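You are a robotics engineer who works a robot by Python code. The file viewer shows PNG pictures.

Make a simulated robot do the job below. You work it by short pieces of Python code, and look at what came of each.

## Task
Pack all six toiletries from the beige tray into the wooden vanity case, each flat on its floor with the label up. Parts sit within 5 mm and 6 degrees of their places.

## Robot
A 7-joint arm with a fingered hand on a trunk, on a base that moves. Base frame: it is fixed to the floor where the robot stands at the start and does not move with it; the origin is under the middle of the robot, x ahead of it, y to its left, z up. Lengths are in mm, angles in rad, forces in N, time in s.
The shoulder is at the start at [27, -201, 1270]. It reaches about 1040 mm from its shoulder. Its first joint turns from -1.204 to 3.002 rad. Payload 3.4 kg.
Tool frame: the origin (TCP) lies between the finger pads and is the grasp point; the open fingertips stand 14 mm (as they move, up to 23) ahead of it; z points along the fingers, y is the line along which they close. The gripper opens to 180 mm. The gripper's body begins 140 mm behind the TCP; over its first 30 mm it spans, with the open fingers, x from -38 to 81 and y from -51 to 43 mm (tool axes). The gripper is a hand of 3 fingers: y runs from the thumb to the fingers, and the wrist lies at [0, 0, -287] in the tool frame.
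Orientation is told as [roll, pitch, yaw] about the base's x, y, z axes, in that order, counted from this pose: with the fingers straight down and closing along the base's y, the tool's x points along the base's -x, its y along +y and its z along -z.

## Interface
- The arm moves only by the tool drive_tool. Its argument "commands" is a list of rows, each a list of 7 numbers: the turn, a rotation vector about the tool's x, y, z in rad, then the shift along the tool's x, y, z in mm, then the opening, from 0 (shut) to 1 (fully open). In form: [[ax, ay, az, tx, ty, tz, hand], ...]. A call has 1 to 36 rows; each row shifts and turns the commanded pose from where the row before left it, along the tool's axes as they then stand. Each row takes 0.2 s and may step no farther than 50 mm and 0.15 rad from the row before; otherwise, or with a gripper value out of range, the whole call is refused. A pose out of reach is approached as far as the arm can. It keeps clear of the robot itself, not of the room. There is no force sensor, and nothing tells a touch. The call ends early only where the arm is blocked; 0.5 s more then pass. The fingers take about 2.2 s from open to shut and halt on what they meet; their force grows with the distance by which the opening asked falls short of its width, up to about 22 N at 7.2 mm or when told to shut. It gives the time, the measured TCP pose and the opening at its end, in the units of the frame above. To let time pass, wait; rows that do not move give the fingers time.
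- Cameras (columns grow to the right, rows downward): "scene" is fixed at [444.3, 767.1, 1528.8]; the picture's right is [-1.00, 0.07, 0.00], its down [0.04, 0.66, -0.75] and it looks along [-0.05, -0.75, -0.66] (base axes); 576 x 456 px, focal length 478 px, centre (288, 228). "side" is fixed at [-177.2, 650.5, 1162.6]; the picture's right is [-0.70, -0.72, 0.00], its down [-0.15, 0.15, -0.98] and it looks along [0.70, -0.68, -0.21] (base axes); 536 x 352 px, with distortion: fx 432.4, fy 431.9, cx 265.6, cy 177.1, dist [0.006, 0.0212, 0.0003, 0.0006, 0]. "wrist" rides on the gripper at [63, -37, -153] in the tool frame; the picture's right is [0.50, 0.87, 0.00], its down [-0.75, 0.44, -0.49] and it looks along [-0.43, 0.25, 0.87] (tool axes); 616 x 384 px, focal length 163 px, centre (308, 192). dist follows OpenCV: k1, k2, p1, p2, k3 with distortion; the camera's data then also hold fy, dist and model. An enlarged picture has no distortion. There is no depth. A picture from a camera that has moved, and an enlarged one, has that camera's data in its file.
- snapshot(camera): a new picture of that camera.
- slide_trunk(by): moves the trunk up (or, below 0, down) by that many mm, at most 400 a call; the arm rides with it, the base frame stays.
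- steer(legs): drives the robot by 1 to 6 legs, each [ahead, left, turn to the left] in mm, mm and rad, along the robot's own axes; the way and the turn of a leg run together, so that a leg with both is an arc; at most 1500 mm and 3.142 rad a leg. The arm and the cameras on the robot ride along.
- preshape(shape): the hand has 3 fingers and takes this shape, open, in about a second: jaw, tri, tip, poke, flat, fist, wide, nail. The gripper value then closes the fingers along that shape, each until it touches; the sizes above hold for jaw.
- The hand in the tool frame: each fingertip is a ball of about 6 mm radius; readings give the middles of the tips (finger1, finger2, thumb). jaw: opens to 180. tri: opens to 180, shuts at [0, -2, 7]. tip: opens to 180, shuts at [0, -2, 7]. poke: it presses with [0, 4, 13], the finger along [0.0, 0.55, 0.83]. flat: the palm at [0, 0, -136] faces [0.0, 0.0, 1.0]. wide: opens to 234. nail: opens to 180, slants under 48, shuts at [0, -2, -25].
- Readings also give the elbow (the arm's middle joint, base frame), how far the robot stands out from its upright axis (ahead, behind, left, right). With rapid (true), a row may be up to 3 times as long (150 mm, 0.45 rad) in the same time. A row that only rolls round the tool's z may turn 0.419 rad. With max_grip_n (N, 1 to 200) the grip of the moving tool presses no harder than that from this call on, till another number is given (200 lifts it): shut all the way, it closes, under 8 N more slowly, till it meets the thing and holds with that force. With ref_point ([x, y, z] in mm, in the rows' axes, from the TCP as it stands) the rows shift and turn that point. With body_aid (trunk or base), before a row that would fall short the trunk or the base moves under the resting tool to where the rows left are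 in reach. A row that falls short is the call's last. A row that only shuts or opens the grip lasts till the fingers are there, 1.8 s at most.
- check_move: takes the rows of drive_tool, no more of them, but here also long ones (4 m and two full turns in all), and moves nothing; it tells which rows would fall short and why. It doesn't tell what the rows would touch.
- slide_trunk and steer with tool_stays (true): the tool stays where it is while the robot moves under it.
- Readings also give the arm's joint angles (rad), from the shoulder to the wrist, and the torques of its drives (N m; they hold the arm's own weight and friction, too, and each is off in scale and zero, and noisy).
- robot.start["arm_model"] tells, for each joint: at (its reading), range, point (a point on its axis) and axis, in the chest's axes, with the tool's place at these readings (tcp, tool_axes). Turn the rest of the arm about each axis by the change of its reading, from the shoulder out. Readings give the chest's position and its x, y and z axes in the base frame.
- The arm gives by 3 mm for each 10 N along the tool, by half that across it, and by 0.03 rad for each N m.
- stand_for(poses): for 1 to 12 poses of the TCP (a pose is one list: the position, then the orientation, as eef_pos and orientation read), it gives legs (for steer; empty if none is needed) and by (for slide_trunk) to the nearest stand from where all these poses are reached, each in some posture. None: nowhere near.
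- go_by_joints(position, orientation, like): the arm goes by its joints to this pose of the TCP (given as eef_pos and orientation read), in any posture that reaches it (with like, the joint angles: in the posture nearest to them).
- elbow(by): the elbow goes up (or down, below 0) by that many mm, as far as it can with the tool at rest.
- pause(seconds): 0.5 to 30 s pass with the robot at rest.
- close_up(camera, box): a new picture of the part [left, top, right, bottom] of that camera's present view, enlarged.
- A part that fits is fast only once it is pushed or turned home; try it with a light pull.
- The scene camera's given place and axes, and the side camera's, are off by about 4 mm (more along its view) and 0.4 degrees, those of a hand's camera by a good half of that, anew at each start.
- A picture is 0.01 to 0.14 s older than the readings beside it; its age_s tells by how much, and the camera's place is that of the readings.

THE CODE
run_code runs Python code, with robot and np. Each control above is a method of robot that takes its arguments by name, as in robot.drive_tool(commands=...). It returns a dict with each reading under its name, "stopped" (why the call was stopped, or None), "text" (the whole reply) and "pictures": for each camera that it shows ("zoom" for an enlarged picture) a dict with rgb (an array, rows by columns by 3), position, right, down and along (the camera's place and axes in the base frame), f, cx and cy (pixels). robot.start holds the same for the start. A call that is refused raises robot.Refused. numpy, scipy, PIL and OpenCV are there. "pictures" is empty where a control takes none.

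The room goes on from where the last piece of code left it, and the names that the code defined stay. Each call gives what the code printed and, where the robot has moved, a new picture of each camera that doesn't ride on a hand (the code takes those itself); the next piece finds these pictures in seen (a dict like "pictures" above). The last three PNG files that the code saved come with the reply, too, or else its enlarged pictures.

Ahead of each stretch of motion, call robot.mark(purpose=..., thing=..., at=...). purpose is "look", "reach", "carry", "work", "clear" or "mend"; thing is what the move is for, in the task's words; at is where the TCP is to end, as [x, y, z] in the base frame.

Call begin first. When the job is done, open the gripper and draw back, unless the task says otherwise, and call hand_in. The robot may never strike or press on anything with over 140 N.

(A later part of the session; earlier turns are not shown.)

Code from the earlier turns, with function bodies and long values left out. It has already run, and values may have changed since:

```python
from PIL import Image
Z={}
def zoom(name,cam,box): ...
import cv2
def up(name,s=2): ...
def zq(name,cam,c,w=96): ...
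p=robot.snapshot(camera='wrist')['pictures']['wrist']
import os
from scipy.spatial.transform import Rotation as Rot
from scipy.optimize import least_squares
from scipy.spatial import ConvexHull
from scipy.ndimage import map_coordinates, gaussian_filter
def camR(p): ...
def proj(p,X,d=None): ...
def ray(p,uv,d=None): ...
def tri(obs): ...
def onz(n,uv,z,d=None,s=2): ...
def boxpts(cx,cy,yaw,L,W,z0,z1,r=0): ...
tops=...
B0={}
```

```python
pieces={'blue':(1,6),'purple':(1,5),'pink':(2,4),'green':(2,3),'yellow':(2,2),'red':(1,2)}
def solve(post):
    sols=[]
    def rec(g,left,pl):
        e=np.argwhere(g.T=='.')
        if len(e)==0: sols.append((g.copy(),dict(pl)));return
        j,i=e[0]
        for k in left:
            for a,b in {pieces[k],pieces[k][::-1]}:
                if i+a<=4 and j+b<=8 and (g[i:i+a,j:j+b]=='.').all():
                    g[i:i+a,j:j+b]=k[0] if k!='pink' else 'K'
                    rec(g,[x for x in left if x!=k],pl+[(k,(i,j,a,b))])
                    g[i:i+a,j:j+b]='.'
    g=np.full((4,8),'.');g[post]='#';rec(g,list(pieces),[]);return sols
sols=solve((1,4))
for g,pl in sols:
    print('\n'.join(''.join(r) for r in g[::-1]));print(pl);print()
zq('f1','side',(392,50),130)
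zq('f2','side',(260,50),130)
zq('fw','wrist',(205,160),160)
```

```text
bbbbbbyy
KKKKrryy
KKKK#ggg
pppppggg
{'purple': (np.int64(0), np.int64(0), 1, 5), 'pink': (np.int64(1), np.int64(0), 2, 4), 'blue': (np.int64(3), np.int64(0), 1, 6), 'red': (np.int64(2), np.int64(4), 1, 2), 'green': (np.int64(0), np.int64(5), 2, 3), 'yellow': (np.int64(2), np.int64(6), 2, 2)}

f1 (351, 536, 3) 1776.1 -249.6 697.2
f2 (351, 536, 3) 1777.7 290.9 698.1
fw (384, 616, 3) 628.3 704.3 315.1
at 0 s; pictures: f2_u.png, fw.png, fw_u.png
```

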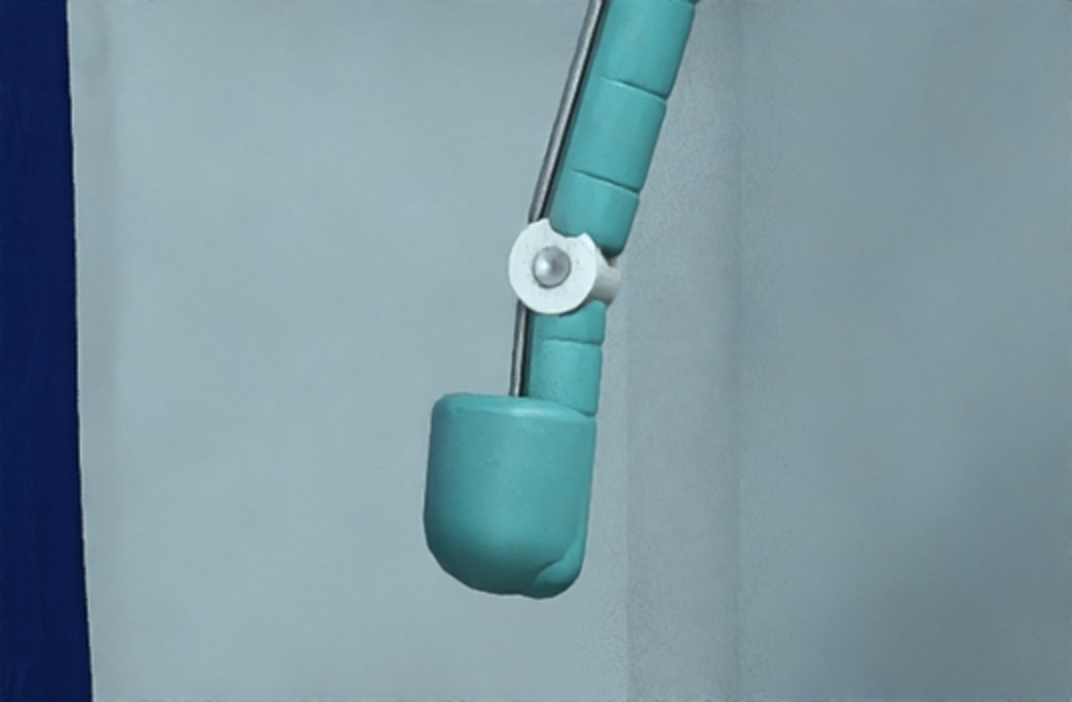

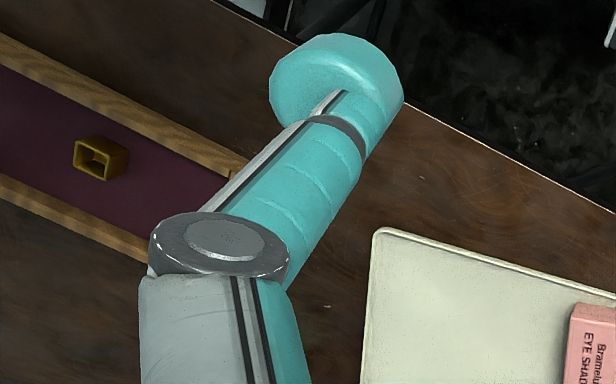

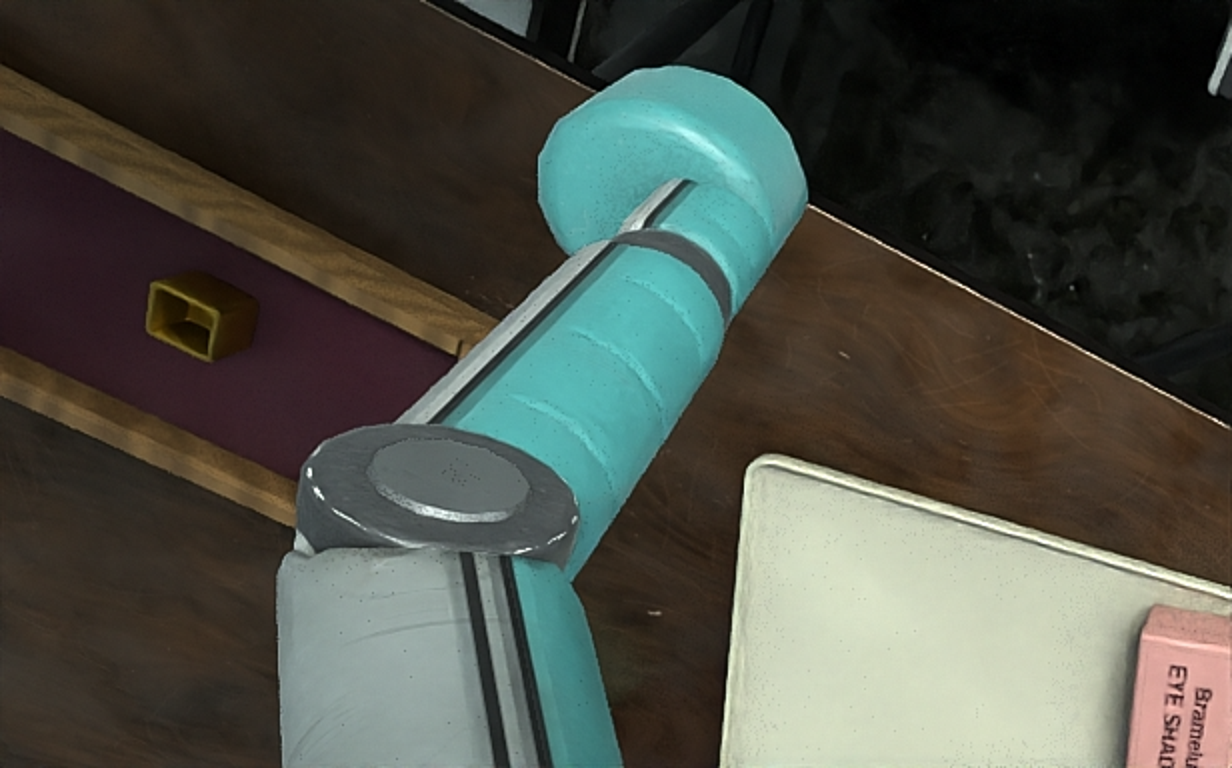

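```python
def imf(n,sig=0.7):
    return gaussian_filter(np.sqrt(Z[n]['rgb'].astype(float)/255),(sig,sig,0))
def edge_search(img,P,N,rng=5):
    # P: points (pixel coords, centre of pixel i is i+0.5), N normals; returns offsets + strength
    t=np.arange(-rng,rng+.01,.25); out=[]
    for p,n in zip(P,N):
        tang=np.array([-n[1],n[0]]); prof=0
        for k in (-2,-1,0,1,2):
            q=p+k*tang+t[:,None]*n-0.5
            prof=prof+np.stack([map_coordinates(img[...,c],[q[:,1],q[:,0]],order=1,mode='nearest') for c in range(3)],1)/5
        g=np.linalg.norm(prof[4:]-prof[:-4],axis=1); i=np.argmax(g)
        if i in (0,len(g)-1): out.append((0,0));continue
        den=g[i-1]-2*g[i]+g[i+1]; o=0 if den==0 else .5*(g[i-1]-g[i+1])/den
        out.append((t[i+2]+o*.25,g[i]))
    return np.array(out)
# model: dict name-> params
M={k:np.array([*B0[k][:5],33.0]) for k in B0}   # cx,cy,yaw,L,W,H
M['case']=np.array([444.5,-182,np.radians(87.4),244,133,30,10,10.0]) # cx,cy,yaw,Lo,Wo,H,wall,floor
M['post']=np.array([430,-171,26.,34.])
M['z']=np.array([778.,782.]); M['r']=np.array([3.0,0.5])
M['scene']=np.zeros(6);M['side']=np.zeros(6)
def item_geo(M,k):
    z0=M['z'][1] if k in('pink','purple') else M['z'][0]
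    r=M['r'][1] if k in('red','purple') else M['r'][0]
    m=M[k]; return boxpts(*m[:5],z0,z0+m[5],r),r
def geo(M,k):
    if k in B0: return item_geo(M,k)
    m=M['case'];z=M['z'][0]
    if k=='case': return boxpts(*m[:5],z,z+m[5],0.5),0.5
    if k=='inner': return boxpts(*m[:3],m[3]-2*m[6],m[4]-2*m[6],z+m[7],z+m[5]),0
    if k=='post':
        q=M['post'];return boxpts(q[0],q[1],m[2],q[2],q[2],z+m[7]-3,z+q[3],2),2
def camof(n): return 'scene' if '_sc' in n else 'side'
# coarse fit from clicked corners first
clicks=[]
def nearest(k,n,uv):
    P,r=geo(M,k); u,_=proj(Z[n],P,M[camof(n)]); return np.argmin(np.linalg.norm(u-np.array(uv)/2,axis=1))
CL={('case','case_sc'):[(286,40),(884,30),(221,760),(917,748),(236,873),(916,858)],
('case','case_sd'):[(637,122),(1032,230),(21,315),(421,462),(24,427),(419,577),(1028,331)],
('inner','case_sc'):[(334,132),(840,122)],('inner','case_sd'):[(640,197)],
('red','red_sc'):[(336,503),(621,217),(753,286),(473,579),(539,704),(812,411)],
('red','red_sd'):[(399,264),(692,243),(676,289),(375,313),(391,474),(689,449)],
('purple','purple_sc'):[(573,60),(716,65),(588,765),(430,757),(610,868),(451,861)],
('purple','purple_sd'):[(920,115),(989,165),(138,395),(85,336),(156,600),(998,350)]}
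for (k,n),l in CL.items():
    for uv in l:
        P,r=geo(M,k); u,_=proj(Z[n],P,M[camof(n)])
        # choose by ray distance
        i=nearest(k,n,uv); clicks.append((k,n,i,np.array(uv)/2))
print([(c[0],c[1],int(c[2])) for c in clicks])
```

```text
[('case', 'case_sc', 6), ('case', 'case_sc', 5), ('case', 'case_sc', 7), ('case', 'case_sc', 4), ('case', 'case_sc', 3), ('case', 'case_sc', 0), ('case', 'case_sd', 6), ('case', 'case_sd', 5), ('case', 'case_sd', 7), ('case', 'case_sd', 4), ('case', 'case_sd', 3), ('case', 'case_sd', 0), ('case', 'case_sd', 1), ('inner', 'case_sc', 2), ('inner', 'case_sc', 1), ('inner', 'case_sd', 2), ('red', 'red_sc', 5), ('red', 'red_sc', 4), ('red', 'red_sc', 7), ('red', 'red_sc', 6), ('red', 'red_sc', 2), ('red', 'red_sc', 3), ('red', 'red_sd', 5), ('red', 'red_sd', 4), ('red', 'red_sd', 7), ('red', 'red_sd', 6), ('red', 'red_sd', 2), ('red', 'red_sd', 3), ('purple', 'purple_sc', 4), ('purple', 'purple_sc', 7), ('purple', 'purple_sc', 6), ('purple', 'purple_sc', 5), ('purple', 'purple_sc', 2), ('purple', 'purple_sc', 1), ('purple', 'purple_sd', 4), ('purple', 'purple_sd', 7), ('purple', 'purple_sd', 6), ('purple', 'purple_sd', 5), ('purple', 'purple_sd', 2), ('purple', 'purple_sd', 3)]
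at 0 s; pictures: none, as the robot has not moved
```

```python
def pack(M,keys): return np.concatenate([M[k] for k in keys])
def unpack(M,keys,x):
    M=dict(M);i=0
    for k in keys: M[k]=x[i:i+len(M[k])];i+=len(M[k])
    return M
def priors(M):
    r=[]
    for c in('scene','side'): r+=list(M[c]/np.array([3,3,5,.005,.005,.005]))
    return r
def res0(x,keys):
    m=unpack(M,keys,x);r=[]
    for k,n,i,uv in clicks:
        P,_=geo(m,k);u,_=proj(Z[n],P[i],m[camof(n)]);r+=list((u[0]-uv)/1.5)
    return np.array(r+priors(m)+list((x-pack(M,keys))*1e-3))
keys=['case','red','purple','z','scene','side']
s=least_squares(res0,pack(M,keys),args=(keys,));M=unpack(M,keys,s.x)
for k in keys:print(k,M[k])
for k,(pts,z) in tops.items():
    if k in('red','purple'):continue
    z=M['z'][1 if k=='pink' else 0]+M['red'][5]
    P=np.array([onz(k+'_sc',u,z,M['scene']) for u in pts])[:,:2]; M[k][:2]=P.mean(0)
EDG=[(0,1),(1,2),(2,3),(3,0),(4,5),(5,6),(6,7),(7,4),(0,4),(1,5),(2,6),(3,7)]
def hull_edges(M,k,n):
    P,r=geo(M,k);u,_=proj(Z[n],P,M[camof(n)]);h=ConvexHull(u).vertices
    return [(h[i],h[(i+1)%len(h)]) for i in range(len(h))]
def eline(M,k,n,e,cam=None):
    P,r=geo(M,k);u,dep=proj(Z[n],P[list(e)],M[camof(n)] if cam is None else cam)
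    t=u[1]-u[0];t/=np.linalg.norm(t);N=np.array([t[1],-t[0]])
    # offset for rounded edge
    p=Z[n];off=[]
    for j in (0,1):
        xy=(u[j]-[p['cx'],p['cy']])/p['f']; off.append(r*p['f']/dep[j]*np.sqrt(1+(xy@N)**2))
    return u[0]+N*off[0],u[1]+N*off[1],N
def collect(M,k,n,edges,rng,step=8,marg=.12):
    img=imf(n);obs=[]
    for e in edges:
        a,b,N=eline(M,k,n,e);L=np.linalg.norm(b-a)
        P=a+np.linspace(marg,1-marg,max(3,int(L/step)))[:,None]*(b-a)
        ok=(P[:,0]>8)&(P[:,1]>8)&(P[:,0]<img.shape[1]-8)&(P[:,1]<img.shape[0]-8);P=P[ok]
        if len(P)==0:continue
        o=edge_search(img,P,[N]*len(P),rng);g=o[:,1]>0.018
        if g.sum()>1:obs.append((k,n,e,P[g]+o[g,:1]*N))
    return obs
def allobs(M,rng):
    O=[]
    for k in list(B0)+['case']:
        for sfx in('_sc','_sd'): O+=collect(M,k,k+sfx,hull_edges(M,k,k+sfx),rng)
    O+=collect(M,'post','case_sc',[e for e in hull_edges(M,'post','case_sc') if max(e)>3],rng,5)
    O+=collect(M,'post','case_sd',[e for e in hull_edges(M,'post','case_sd') if max(e)>3],rng,5)
    O+=collect(M,'inner','case_sc',[(1,2),(2,3),(7,4),(4,5)],min(rng,3),marg=.2)
    O+=collect(M,'inner','case_sd',[(1,2),(2,3),(7,4),(4,5)],min(rng,3),marg=.25)
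    return O
def eres(m,O):
    r=[]
    for k,n,e,P in O:
        a,b,N=eline(m,k,n,e);t=(b-a)/np.linalg.norm(b-a);N=np.array([t[1],-t[0]]);r.append((P-a)@N)
    return r
def res1(x,keys,O):
    m=unpack(M,keys,x)
    return np.concatenate(eres(m,O)+[np.array(priors(m))*.3,(x-pack(M,keys))*1e-2,(m['r']-[3,.5])*[1,20]])
keys=list(B0)+['case','post','z','r','scene','side']
for rng in(8,5,3):
    O=allobs(M,rng)
    s=least_squares(res1,pack(M,keys),args=(keys,O),loss='soft_l1',f_scale=.4,x_scale='jac',max_nfev=30);M=unpack(M,keys,s.x)
    print(np.median(np.abs(np.concatenate(eres(M,O)))))
for k in keys:print(k,M[k], np.degrees(M[k][2]) if len(M[k])>4 else '')
print(np.degrees(M['scene'][3:]),np.degrees(M['side'][3:]))
def draw(n,items,M,s=2,cam=None,O=None,out=None):
    im=cv2.resize(Z[n]['rgb'],None,fx=s,fy=s,interpolation=cv2.INTER_CUBIC)
    for k in items:
        P,r=geo(M,k)
        c=P.mean(0)
        for e in (hull_edges(M,k,n) if k!='inner' else EDG):
            a,b,N=eline(M,k,n,e,cam)
            cv2.line(im,tuple(((a*s-.5)*16).astype(int)),tuple(((b*s-.5)*16).astype(int)),(255,255,255),1,cv2.LINE_AA,4)
    for k,nn,e,P in (O or []):
        if nn==n:
            for p in P: cv2.circle(im,tuple((p*s).astype(int)),2,(255,0,0),-1)
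    Image.fromarray(im).save(out or n+'_d.png')
draw('case_sc',['case','inner','post'],M,O=O);draw('case_sd',['case','inner','post'],M,O=O);draw('pink_sc',['pink'],M,O=O)
```

```text
case [ 446.67 -180.74    1.53  244.24  133.07   29.58   10.16   10.98]
red [774.87 274.97  -2.12  55.29  27.19  33.77]
purple [537.08 296.98  -1.69 138.74  27.16  34.15]
z [779.63 783.34]
scene [-0.69  0.84  2.21  0.    0.   -0.  ]
side [ 0.42 -1.01 -2.18 -0.    0.   -0.  ]
0.19616847636182116
0.21259120736849038
0.21471603519589505
red [777.55 273.79  -2.12  54.74  26.78  33.54] -121.41059472422391
purple [538.4  296.21  -1.7  138.76  26.12  34.12] -97.15314565864657
green [586.51 -24.3    2.43  82.37  54.47  32.73] 139.25053505085867
blue [789.49  62.58  -1.43 166.04  26.35  32.77] -81.6741716180589
yellow [685.19 227.9    2.68  54.16  54.49  33.23] 153.55055322451844
pink [411.71 286.12  -2.82 110.28  54.48  33.8 ] -161.2973069850145
case [ 448.   -184.54    1.53  246.55  133.71   27.92   10.16   10.19] 87.69869093564593
post [ 433.46 -169.93   24.41   33.9 ] 
z [777.38 781.28] 
r [1.72 0.5 ] 
scene [-1.32  1.09  1.5   0.    0.   -0.  ] 86.10242817984829
side [ 1.08 -0.99 -2.93 -0.    0.   -0.  ] -167.885780688437
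[ 0.12  0.15 -0.18] [-0.02  0.05 -0.22]
at 0 s; pictures: case_sc_d.png, case_sd_d.png, pink_sc_d.png
```

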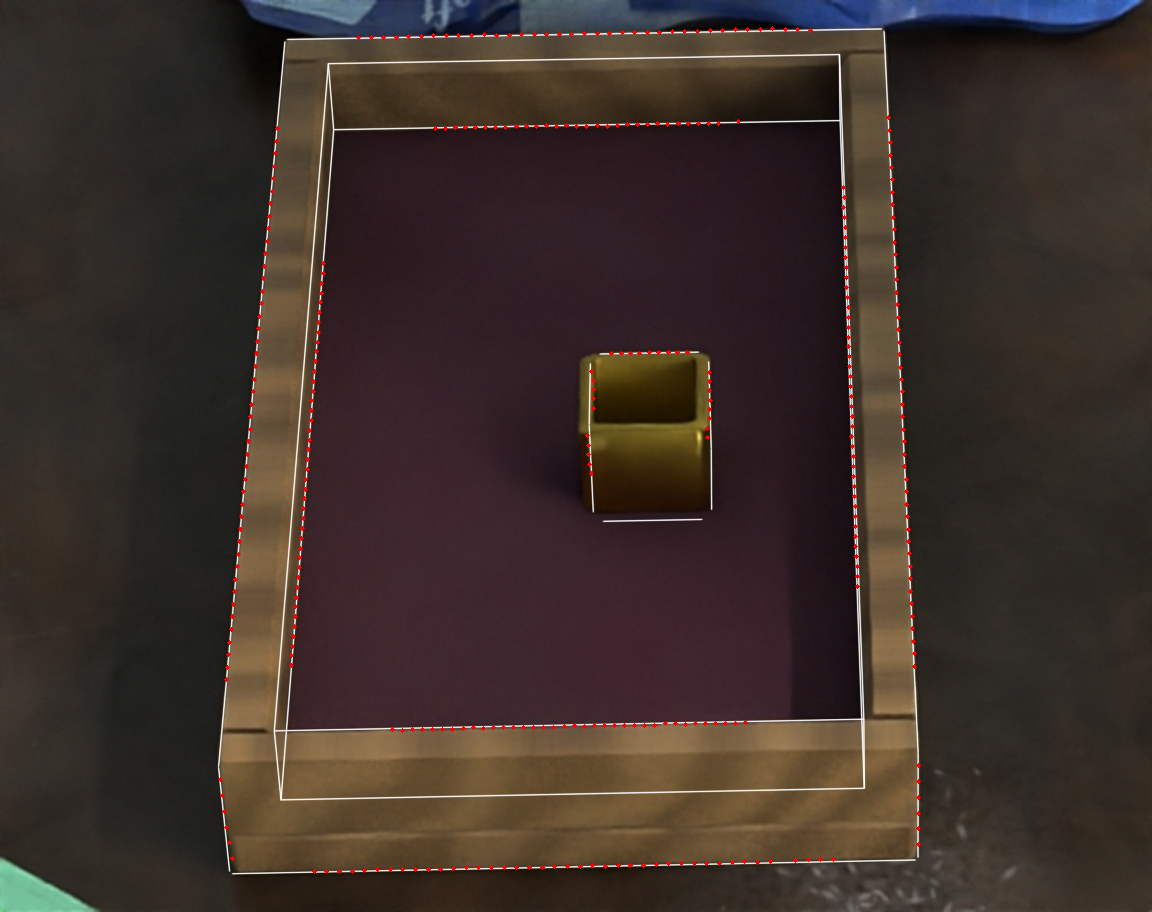

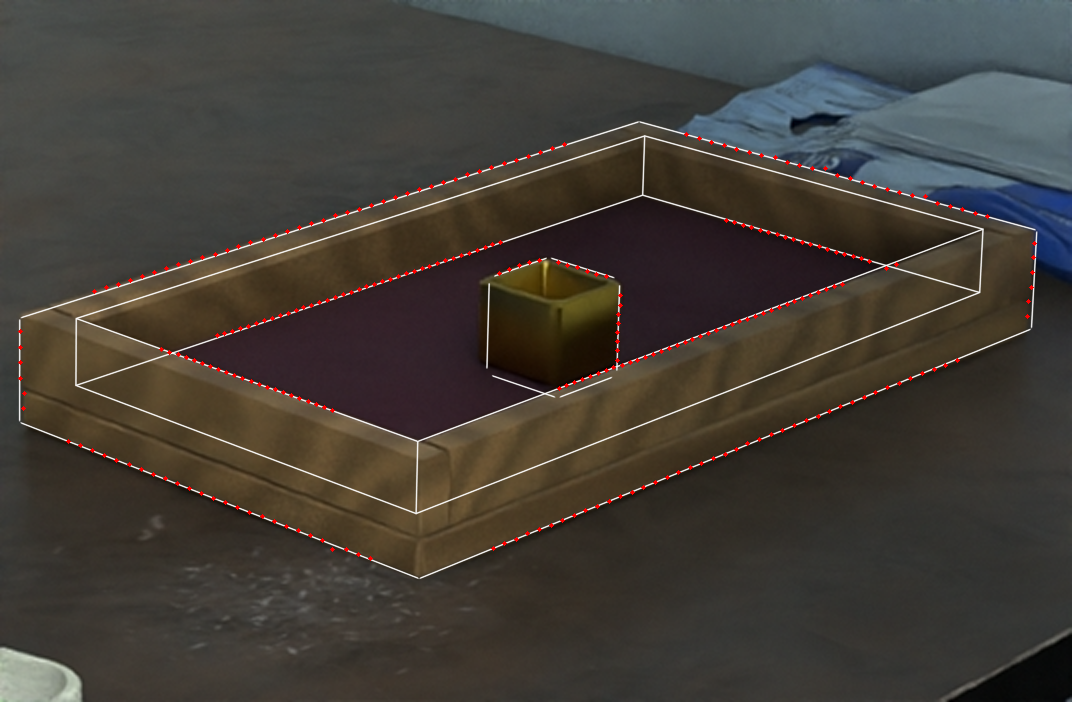

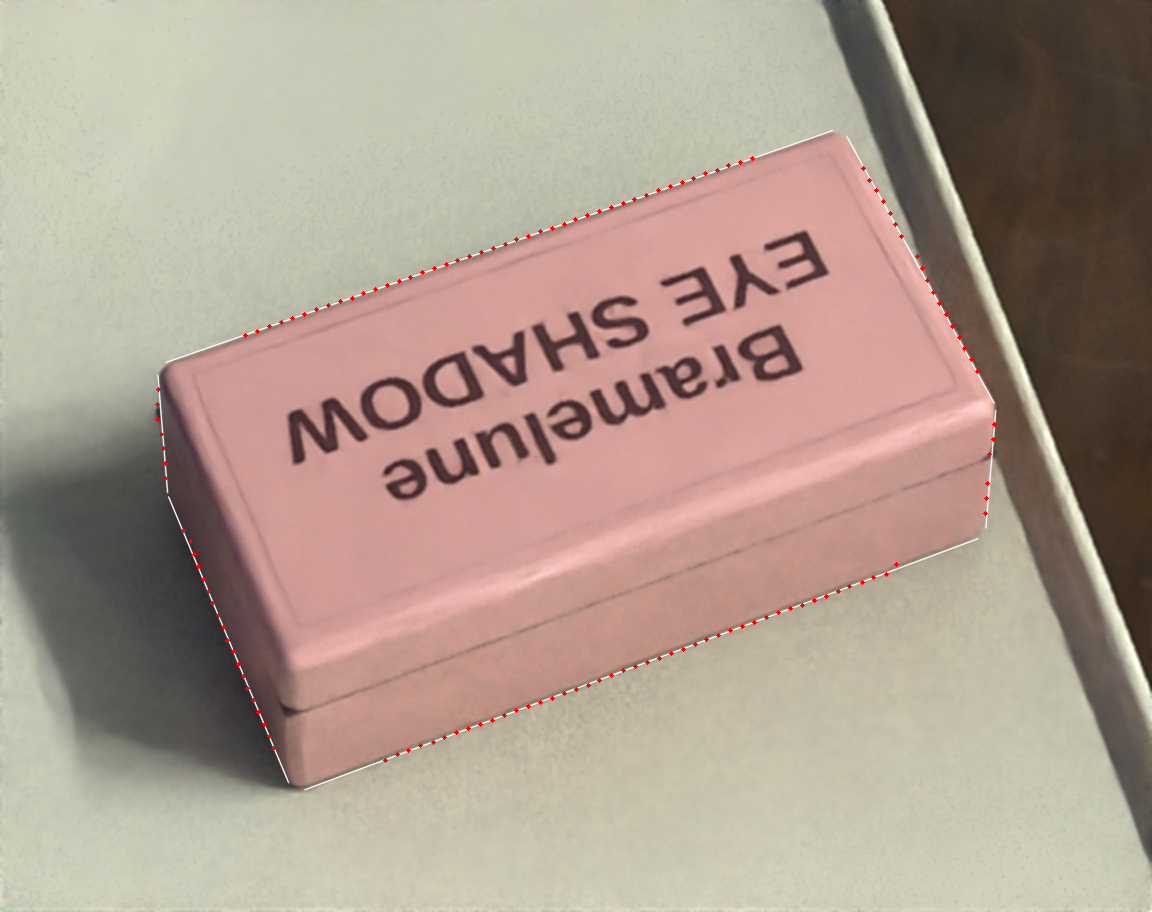

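```python
R0=np.diag([-1.,1,-1])
def toolR(o): return Rot.from_euler('xyz',o).as_matrix()@R0
def tips_base(r):
    return np.array(r['eef_pos'])+np.array(r['fingertips'])@toolR(r['orientation']).T
st=robot.start
T=tips_base(st);print(T)
def drawtips(n,T,cam,s=2):
    im=cv2.resize(Z[n]['rgb'],None,fx=s,fy=s,interpolation=cv2.INTER_CUBIC)
    u,d=proj(Z[n],T,cam)
    for a,b in zip(u,d): cv2.circle(im,tuple((a*s).astype(int)),int(6*Z[n]['f']/b*s),(255,0,0),1)
    Image.fromarray(im).save(n+'_d.png');print(n,u*s,Z[n]['f']/d*s)
drawtips('f1',T,M['side']);drawtips('f2',T,M['side'])
zq('fw2','wrist',(308,200),300);drawtips('fw2',T,None)
```

```text
[[  30.48  289.09 1176.7 ]
 [ 196.98  289.29 1175.  ]
 [ 113.88  145.29 1176.59]]
f1 [[ 519.02  509.53]
 [-527.82  552.46]
 [ 517.4   543.36]] [9.06 6.98 6.48]
f2 [[1600.93  510.53]
 [ 553.15  553.51]
 [1599.32  544.39]] [9.07 6.99 6.48]
fw2 (384, 616, 3) 335.3 308.0 175.6
fw2 [[988.81  96.14]
 [619.82 552.8 ]
 [253.83  98.11]] [4.42 3.   4.42]
at 0 s; pictures: fw2.png, fw2_u.png, fw2_d.png
```

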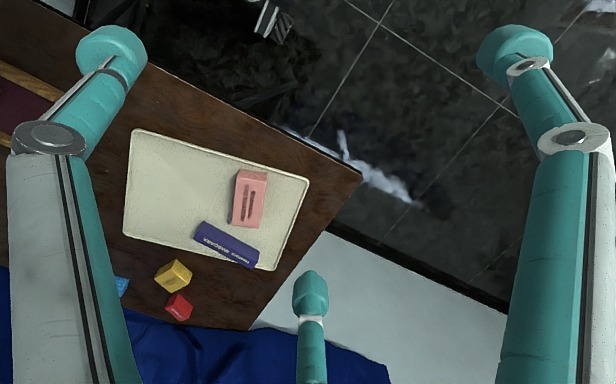

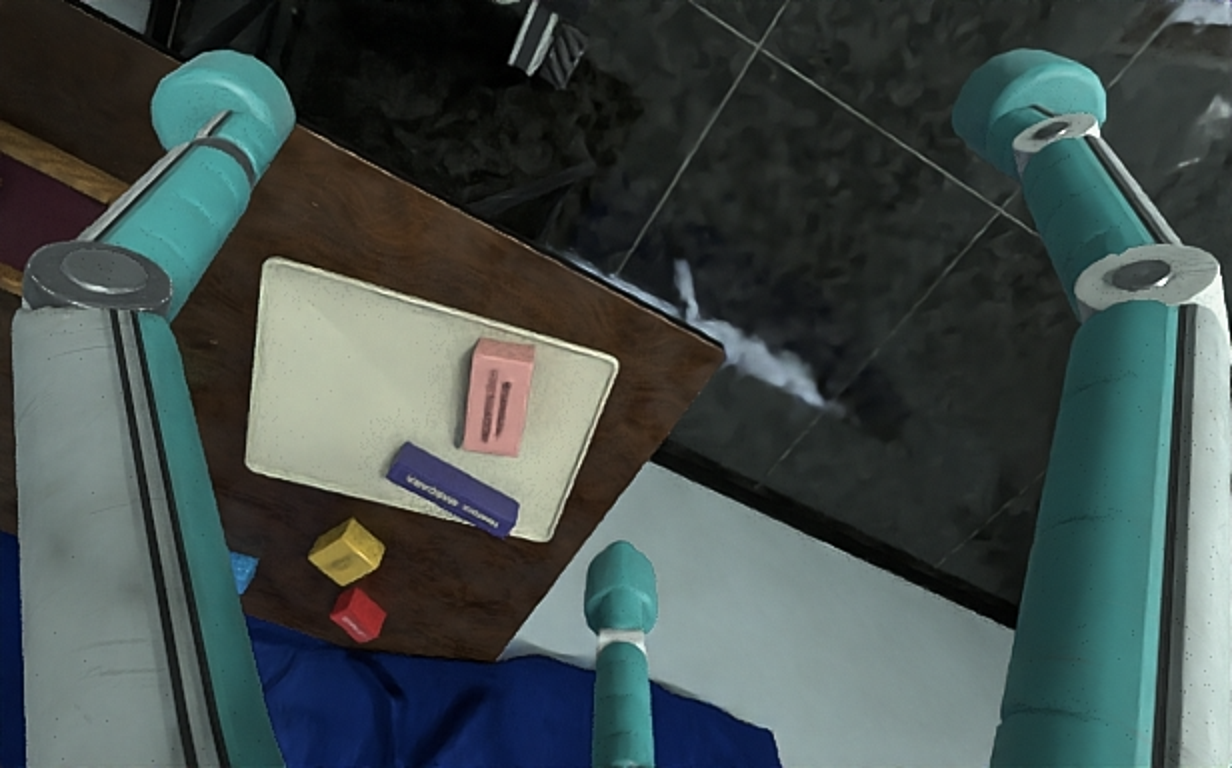

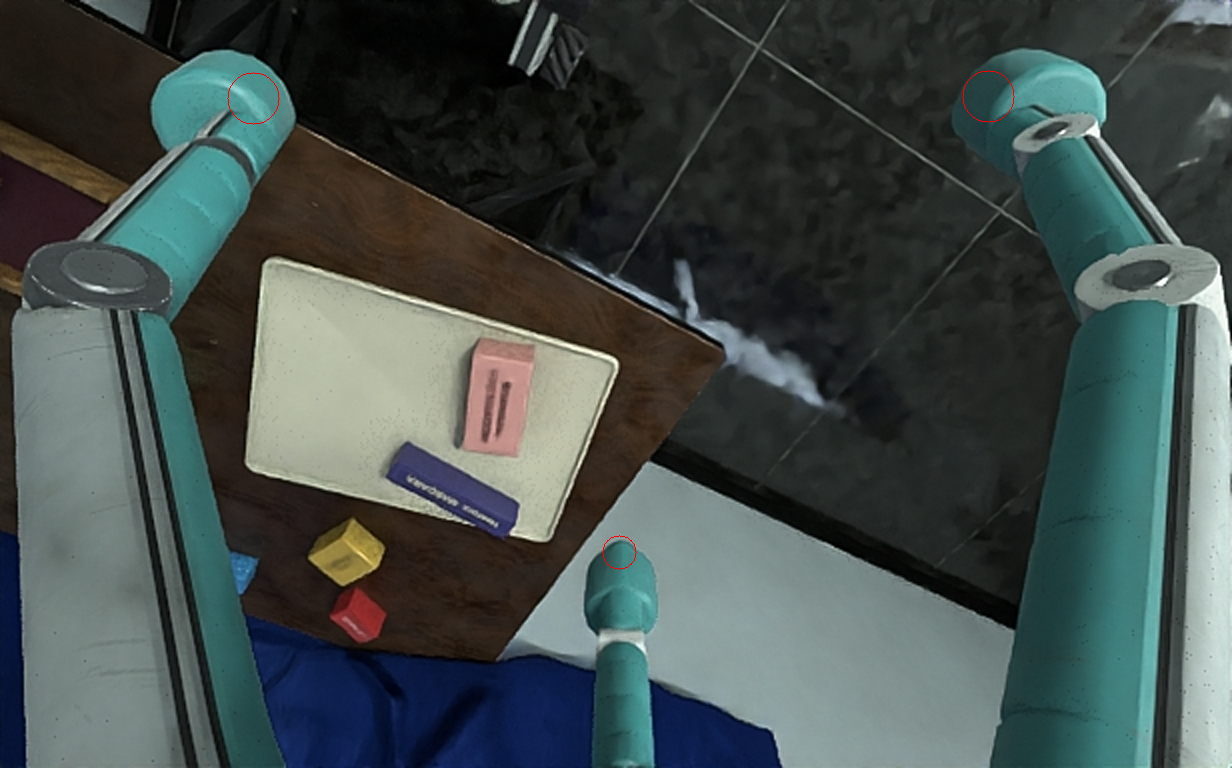

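View /workdir/runs/start0/f2_d.png

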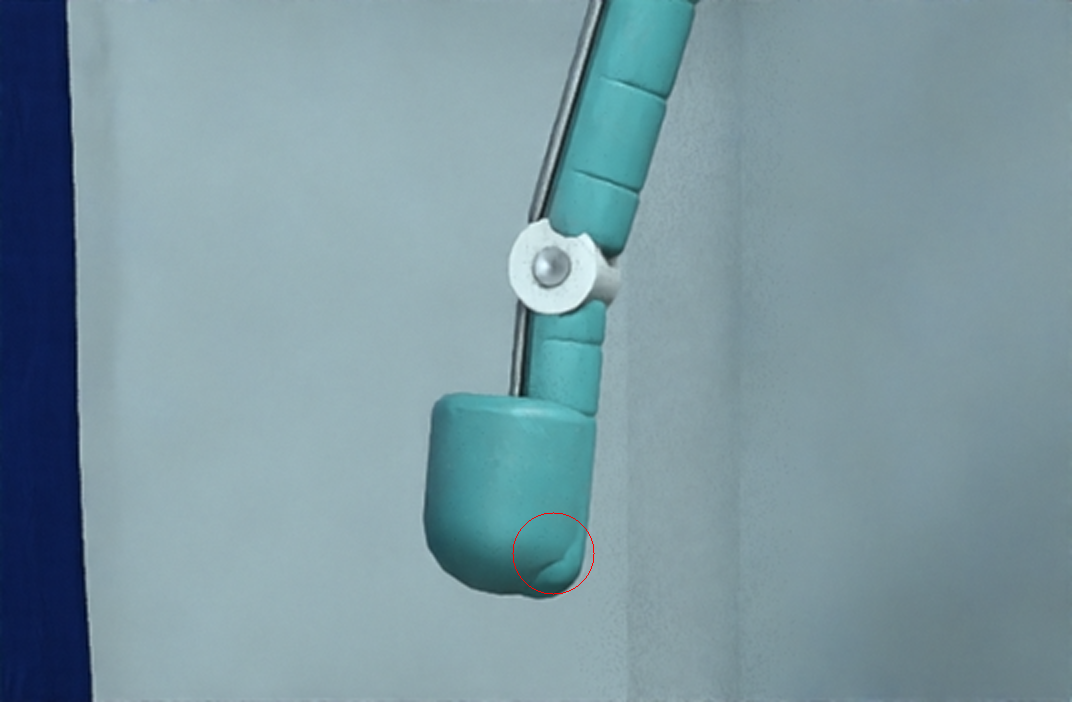

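View /workdir/runs/start0/f1_d.png

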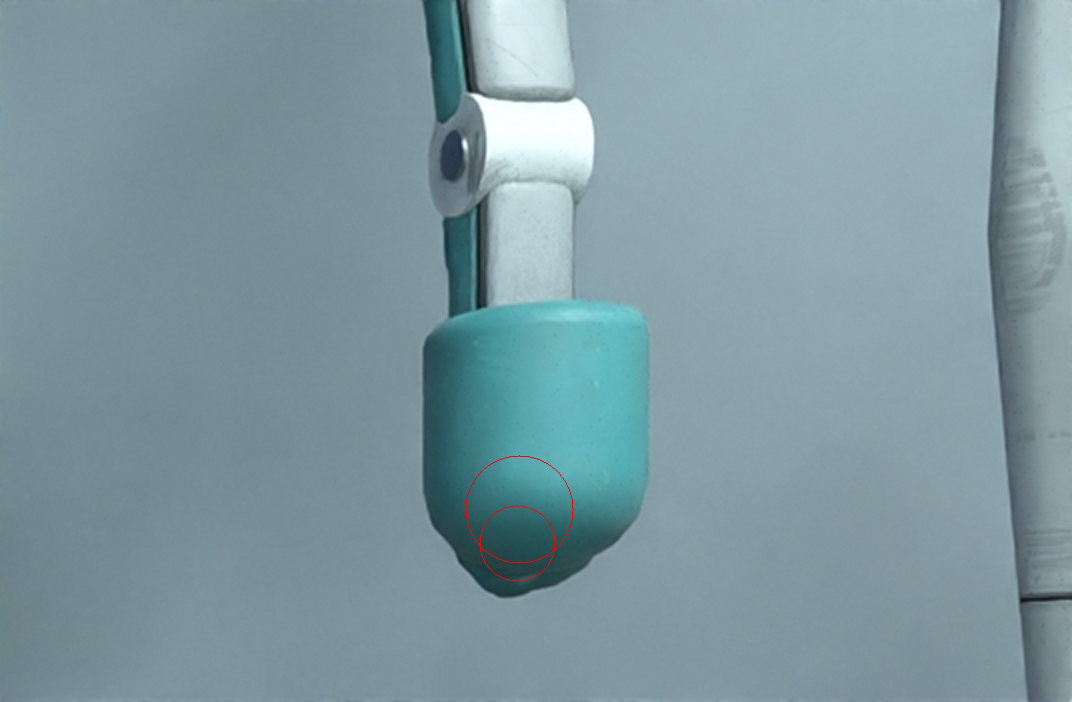

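```python
zq('legs','side',(360,290),260)
zq('base','scene',(420,350),240)
zq('basew','wrist',(260,90),220)
Z['sc0']=robot.start['pictures']['scene']
for uv in [(322,145),(391,455),(113,154),(42,372)]: print(onz('sc0',uv,778,M['scene'],1))
for uv in [(490,372),(375,315),(388,385),(470,312),(410,425),(472,425)]: print(onz('sc0',uv,200,M['scene'],1),onz('sc0',uv,0,M['scene'],1))
poses=[[777,274,815,0,0,np.radians(58.6)],[789,63,815,0,0,np.radians(98)],[538,296,815,0,0,np.radians(83)],[412,286,815,0,0,np.radians(19)],[586,-24,815,0,0,np.radians(139)],[685,228,815,0,0,np.radians(63)],
[405,-225,825,0,0,np.radians(88)],[490,-213,825,0,0,np.radians(88)],[422,-114,825,0,0,np.radians(88)],[777,274,900,0,0,np.radians(58.6)]]
print(robot.stand_for(poses=poses))
```

```text
Traceback (most recent call last):
  File "code9", line 2, in <module>
    zq('legs','side',(360,290),260)
    ~~^^^^^^^^^^^^^^^^^^^^^^^^^^^^^
  File "code2", line 7, in zq
    r=robot.close_up(camera=cam,box=[c[0]-w/2,c[1]-h/2,c[0]+w/2,c[1]+h/2])
Refused: 375.3731343283582 is not a number from 0 to 352
at 0 s; pictures: none, as the robot has not moved
```

```python
SZ={'scene':(576,456),'side':(536,352),'wrist':(616,384)}
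def zq(name,cam,c,w=96,save=True):
    W,H=SZ[cam];h=w*H/W
    x=min(max(c[0]-w/2,0),W-w);y=min(max(c[1]-h/2,0),H-h)
    r=robot.close_up(camera=cam,box=[float(x),float(y),float(min(x+w,W)),float(min(y+h,H))])
    p=r['pictures']['zoom']; Z[name]=p
    if save:
        Image.fromarray(cv2.resize(p['rgb'],None,fx=2,fy=2,interpolation=cv2.INTER_CUBIC)).save(name+'_u.png')
    return p
zq('legs','side',(360,290),260)
zq('base','scene',(420,350),240)
zq('basew','wrist',(260,90),220)
Z['sc0']=robot.start['pictures']['scene']
for uv in [(322,145),(391,455),(113,154),(42,372)]: print(onz('sc0',uv,778,M['scene'],1))
for uv in [(490,372),(375,315),(388,385),(470,312),(410,425),(472,425)]: print(onz('sc0',uv,200,M['scene'],1),onz('sc0',uv,0,M['scene'],1))
poses=[[777,274,815,0,0,np.radians(58.6)],[789,63,815,0,0,np.radians(98)],[538,296,815,0,0,np.radians(83)],[412,286,815,0,0,np.radians(19)],[586,-24,815,0,0,np.radians(139)],[685,228,815,0,0,np.radians(63)],
[405,-225,825,0,0,np.radians(88)],[490,-213,825,0,0,np.radians(88)],[422,-114,825,0,0,np.radians(88)],[777,274,900,0,0,np.radians(58.6)]]
print(robot.stand_for(poses=[[float(v) for v in p] for p in poses]))
```

```text
[ 269.13 -439.36  778.  ]
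[269.66 457.97 778.  ]
[ 873.64 -434.42  778.  ]
[852.11 274.18 778.  ]
[-231.5   -10.39  200.  ] [-333.55 -127.5     0.  ]
[  81.15 -255.06  200.  ] [  26.22 -409.05    0.  ]
[ 95.49  12.06 200.  ] [  42.73 -101.67    0.  ]
[-251.77 -245.23  200.  ] [-356.87 -397.73    0.  ]
[ 60.77 140.42 200.  ] [ 2.77 46.04  0.  ]
[-115.53  152.37  200.  ] [-200.1    59.79    0.  ]
{'stopped': None, 'text': 'legs: [[150.0, 225.0, 0.0]]\nby: -200.0', 'legs': [[150.0, 225.0, 0.0]], 'by': -200.0, 'pictures': {}}
at 0 s; pictures: scene, side, legs_u.png, base_u.png, basew_u.png
```

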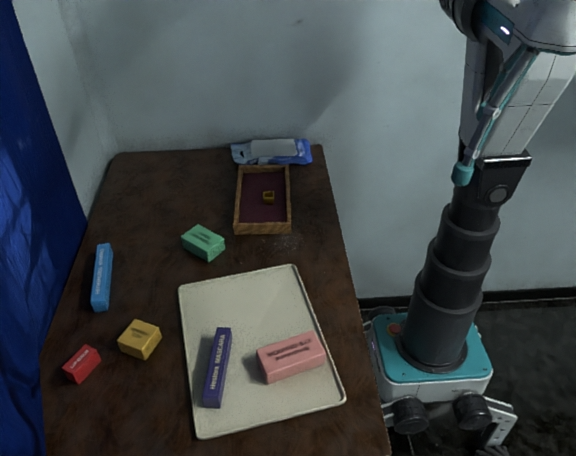

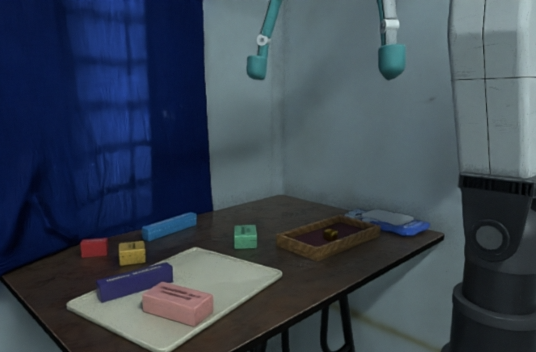

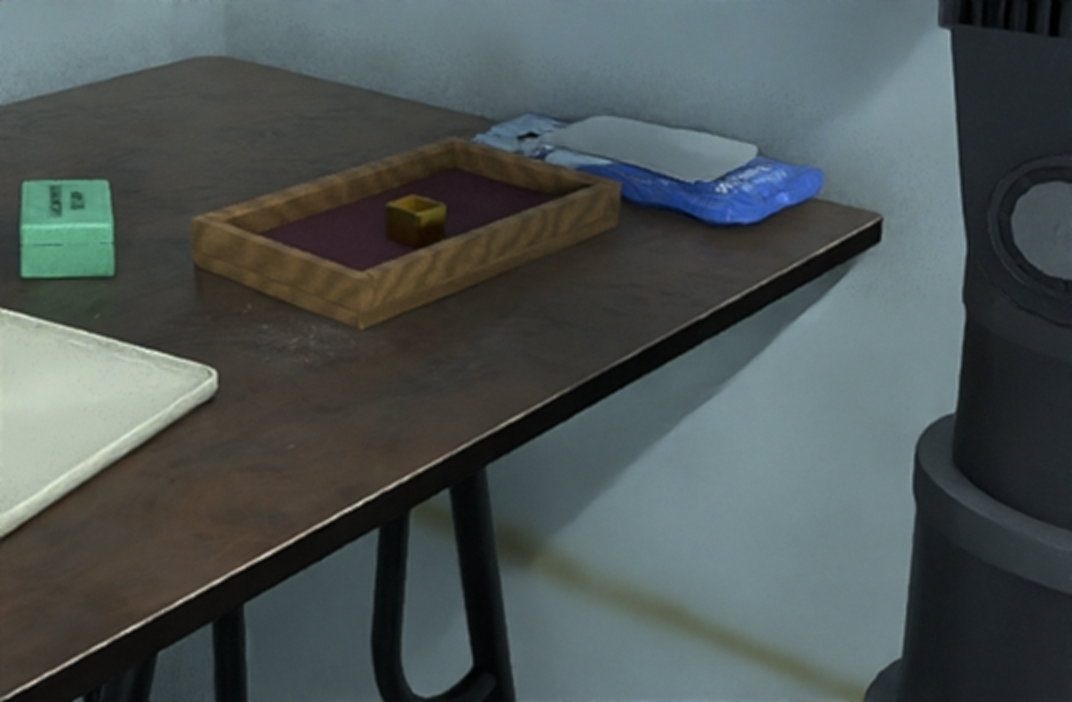

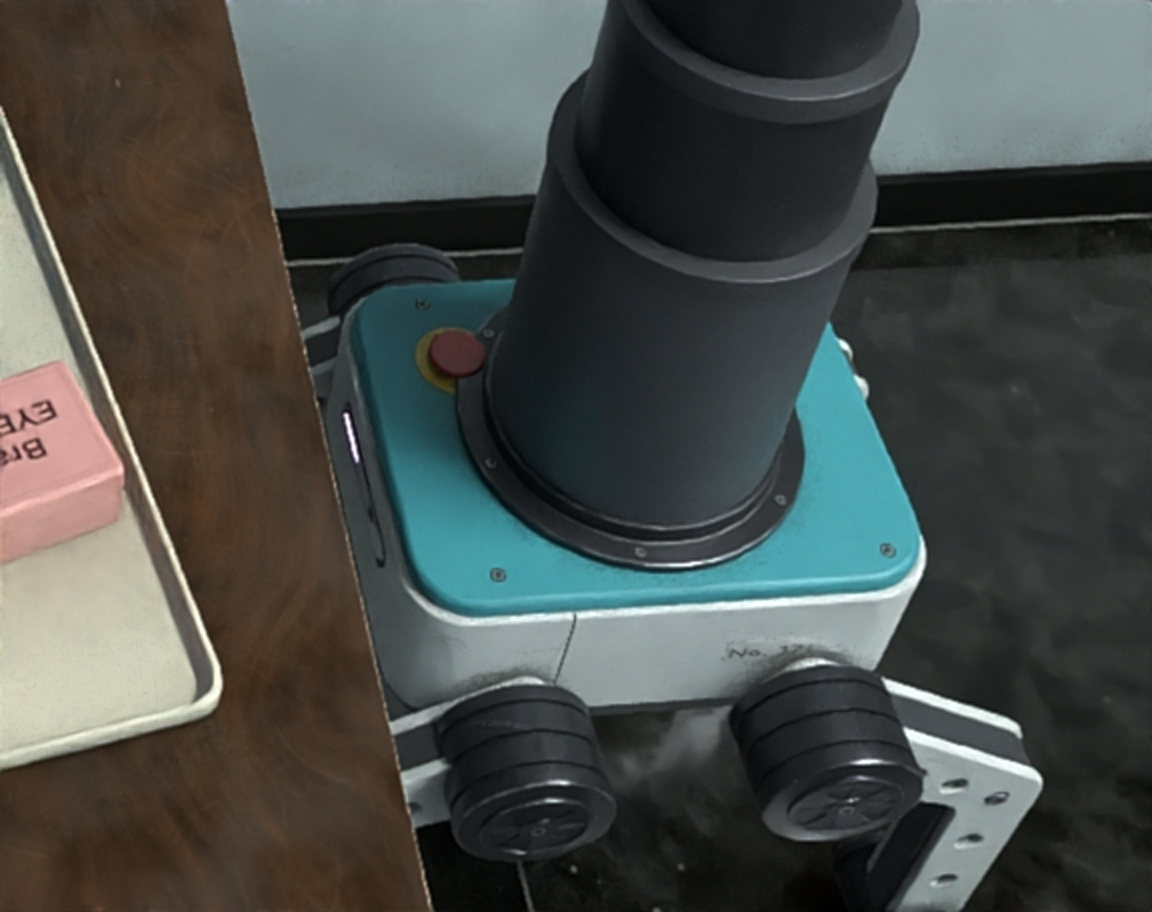

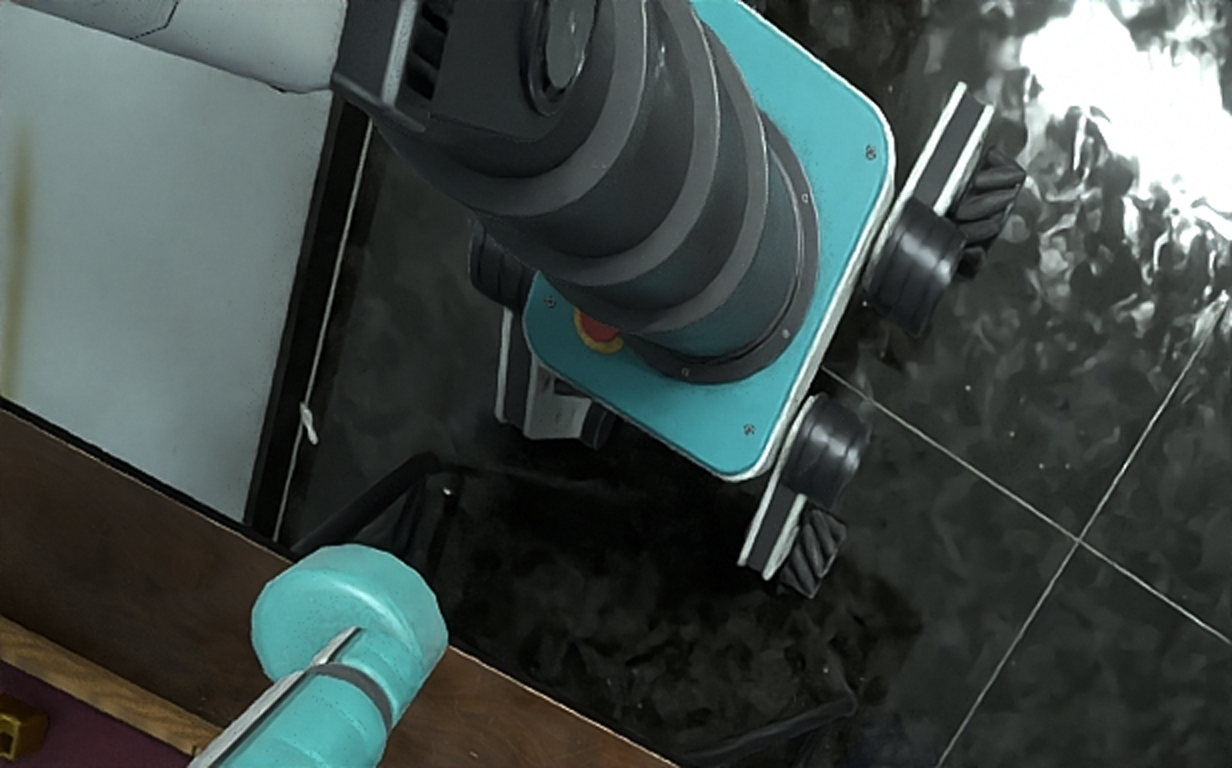

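```python
for uv in [(435,460),(850,705),(300,550),(680,760),(790,590),(820,595),(745,565),(595,445),(500,415),(1020,170)]:
    print(uv,onz('basew',uv,0),onz('basew',uv,150))
AM=robot.start['arm_model'];q0=np.array(AM['at']);QR=np.array(AM['range']);AP=np.array(AM['point']);AX=np.array(AM['axis']);AX/=np.linalg.norm(AX,axis=1)[:,None]
def fk(q):
    R=np.eye(3);t=np.zeros(3);pts=[];axs=[]
    for i in range(7):
        pts.append(R@AP[i]+t);axs.append(R@AX[i])
        Ri=Rot.from_rotvec(AX[i]*(q[i]-q0[i])).as_matrix();t=t+R@(AP[i]-Ri@AP[i]);R=R@Ri
    return R@np.array(AM['tcp'])+t,R@np.array(AM['tool_axes']).T,np.array(pts),np.array(axs)
p,R,pts,axs=fk(q0);print(p,pts)
sh=AP[1];wr=AP[5]
for a in (0.05,.3,.5,.8,1,1.5,2,2.5):
    q=q0.copy();q[3]=a;print(a,np.linalg.norm(fk(q)[2][5]-sh))
```

```text
(435, 460) [ 359.32 -284.88    0.  ] [ 324.81 -230.05  150.  ]
(850, 705) [367.19 328.97   0.  ] [331.79 314.94 150.  ]
(300, 550) [ 554.74 -411.01    0.  ] [ 498.3  -342.03  150.  ]
(680, 760) [566.16 147.89   0.  ] [508.44 154.17 150.  ]
(790, 590) [271.   181.96   0.  ] [246.4  184.42 150.  ]
(820, 595) [256.16 220.6    0.  ] [233.22 218.72 150.  ]
(745, 565) [273.15 114.75   0.  ] [248.31 124.76 150.  ]
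(595, 445) [ 240.66 -112.82    0.  ] [219.46 -77.29 150.  ]
(500, 415) [ 269.26 -228.47    0.  ] [ 244.85 -179.96  150.  ]
(1020, 170) [-256.05  204.57    0.  ] [-221.52  204.5   150.  ]
[105.3 243.1 -82.5] [[  18.5 -125.4    0.6]
 [  18.5 -200.3    0.6]
 [  44.4 -174.6  110.1]
 [ 110.9  -84.2  357.1]
 [ 133.7   27.8  327.4]
 [  98.3  243.2  204.6]
 [  99.7  243.2  149.6]]
0.05 743.9129037954683
0.3 741.9199352663098
0.5 732.0604236529107
0.8 703.74445373889
1 676.1333105450562
1.5 578.7550664142798
2 446.3569404745598
2.5 288.47396655902804
at 0 s; pictures: none, as the robot has not moved
```

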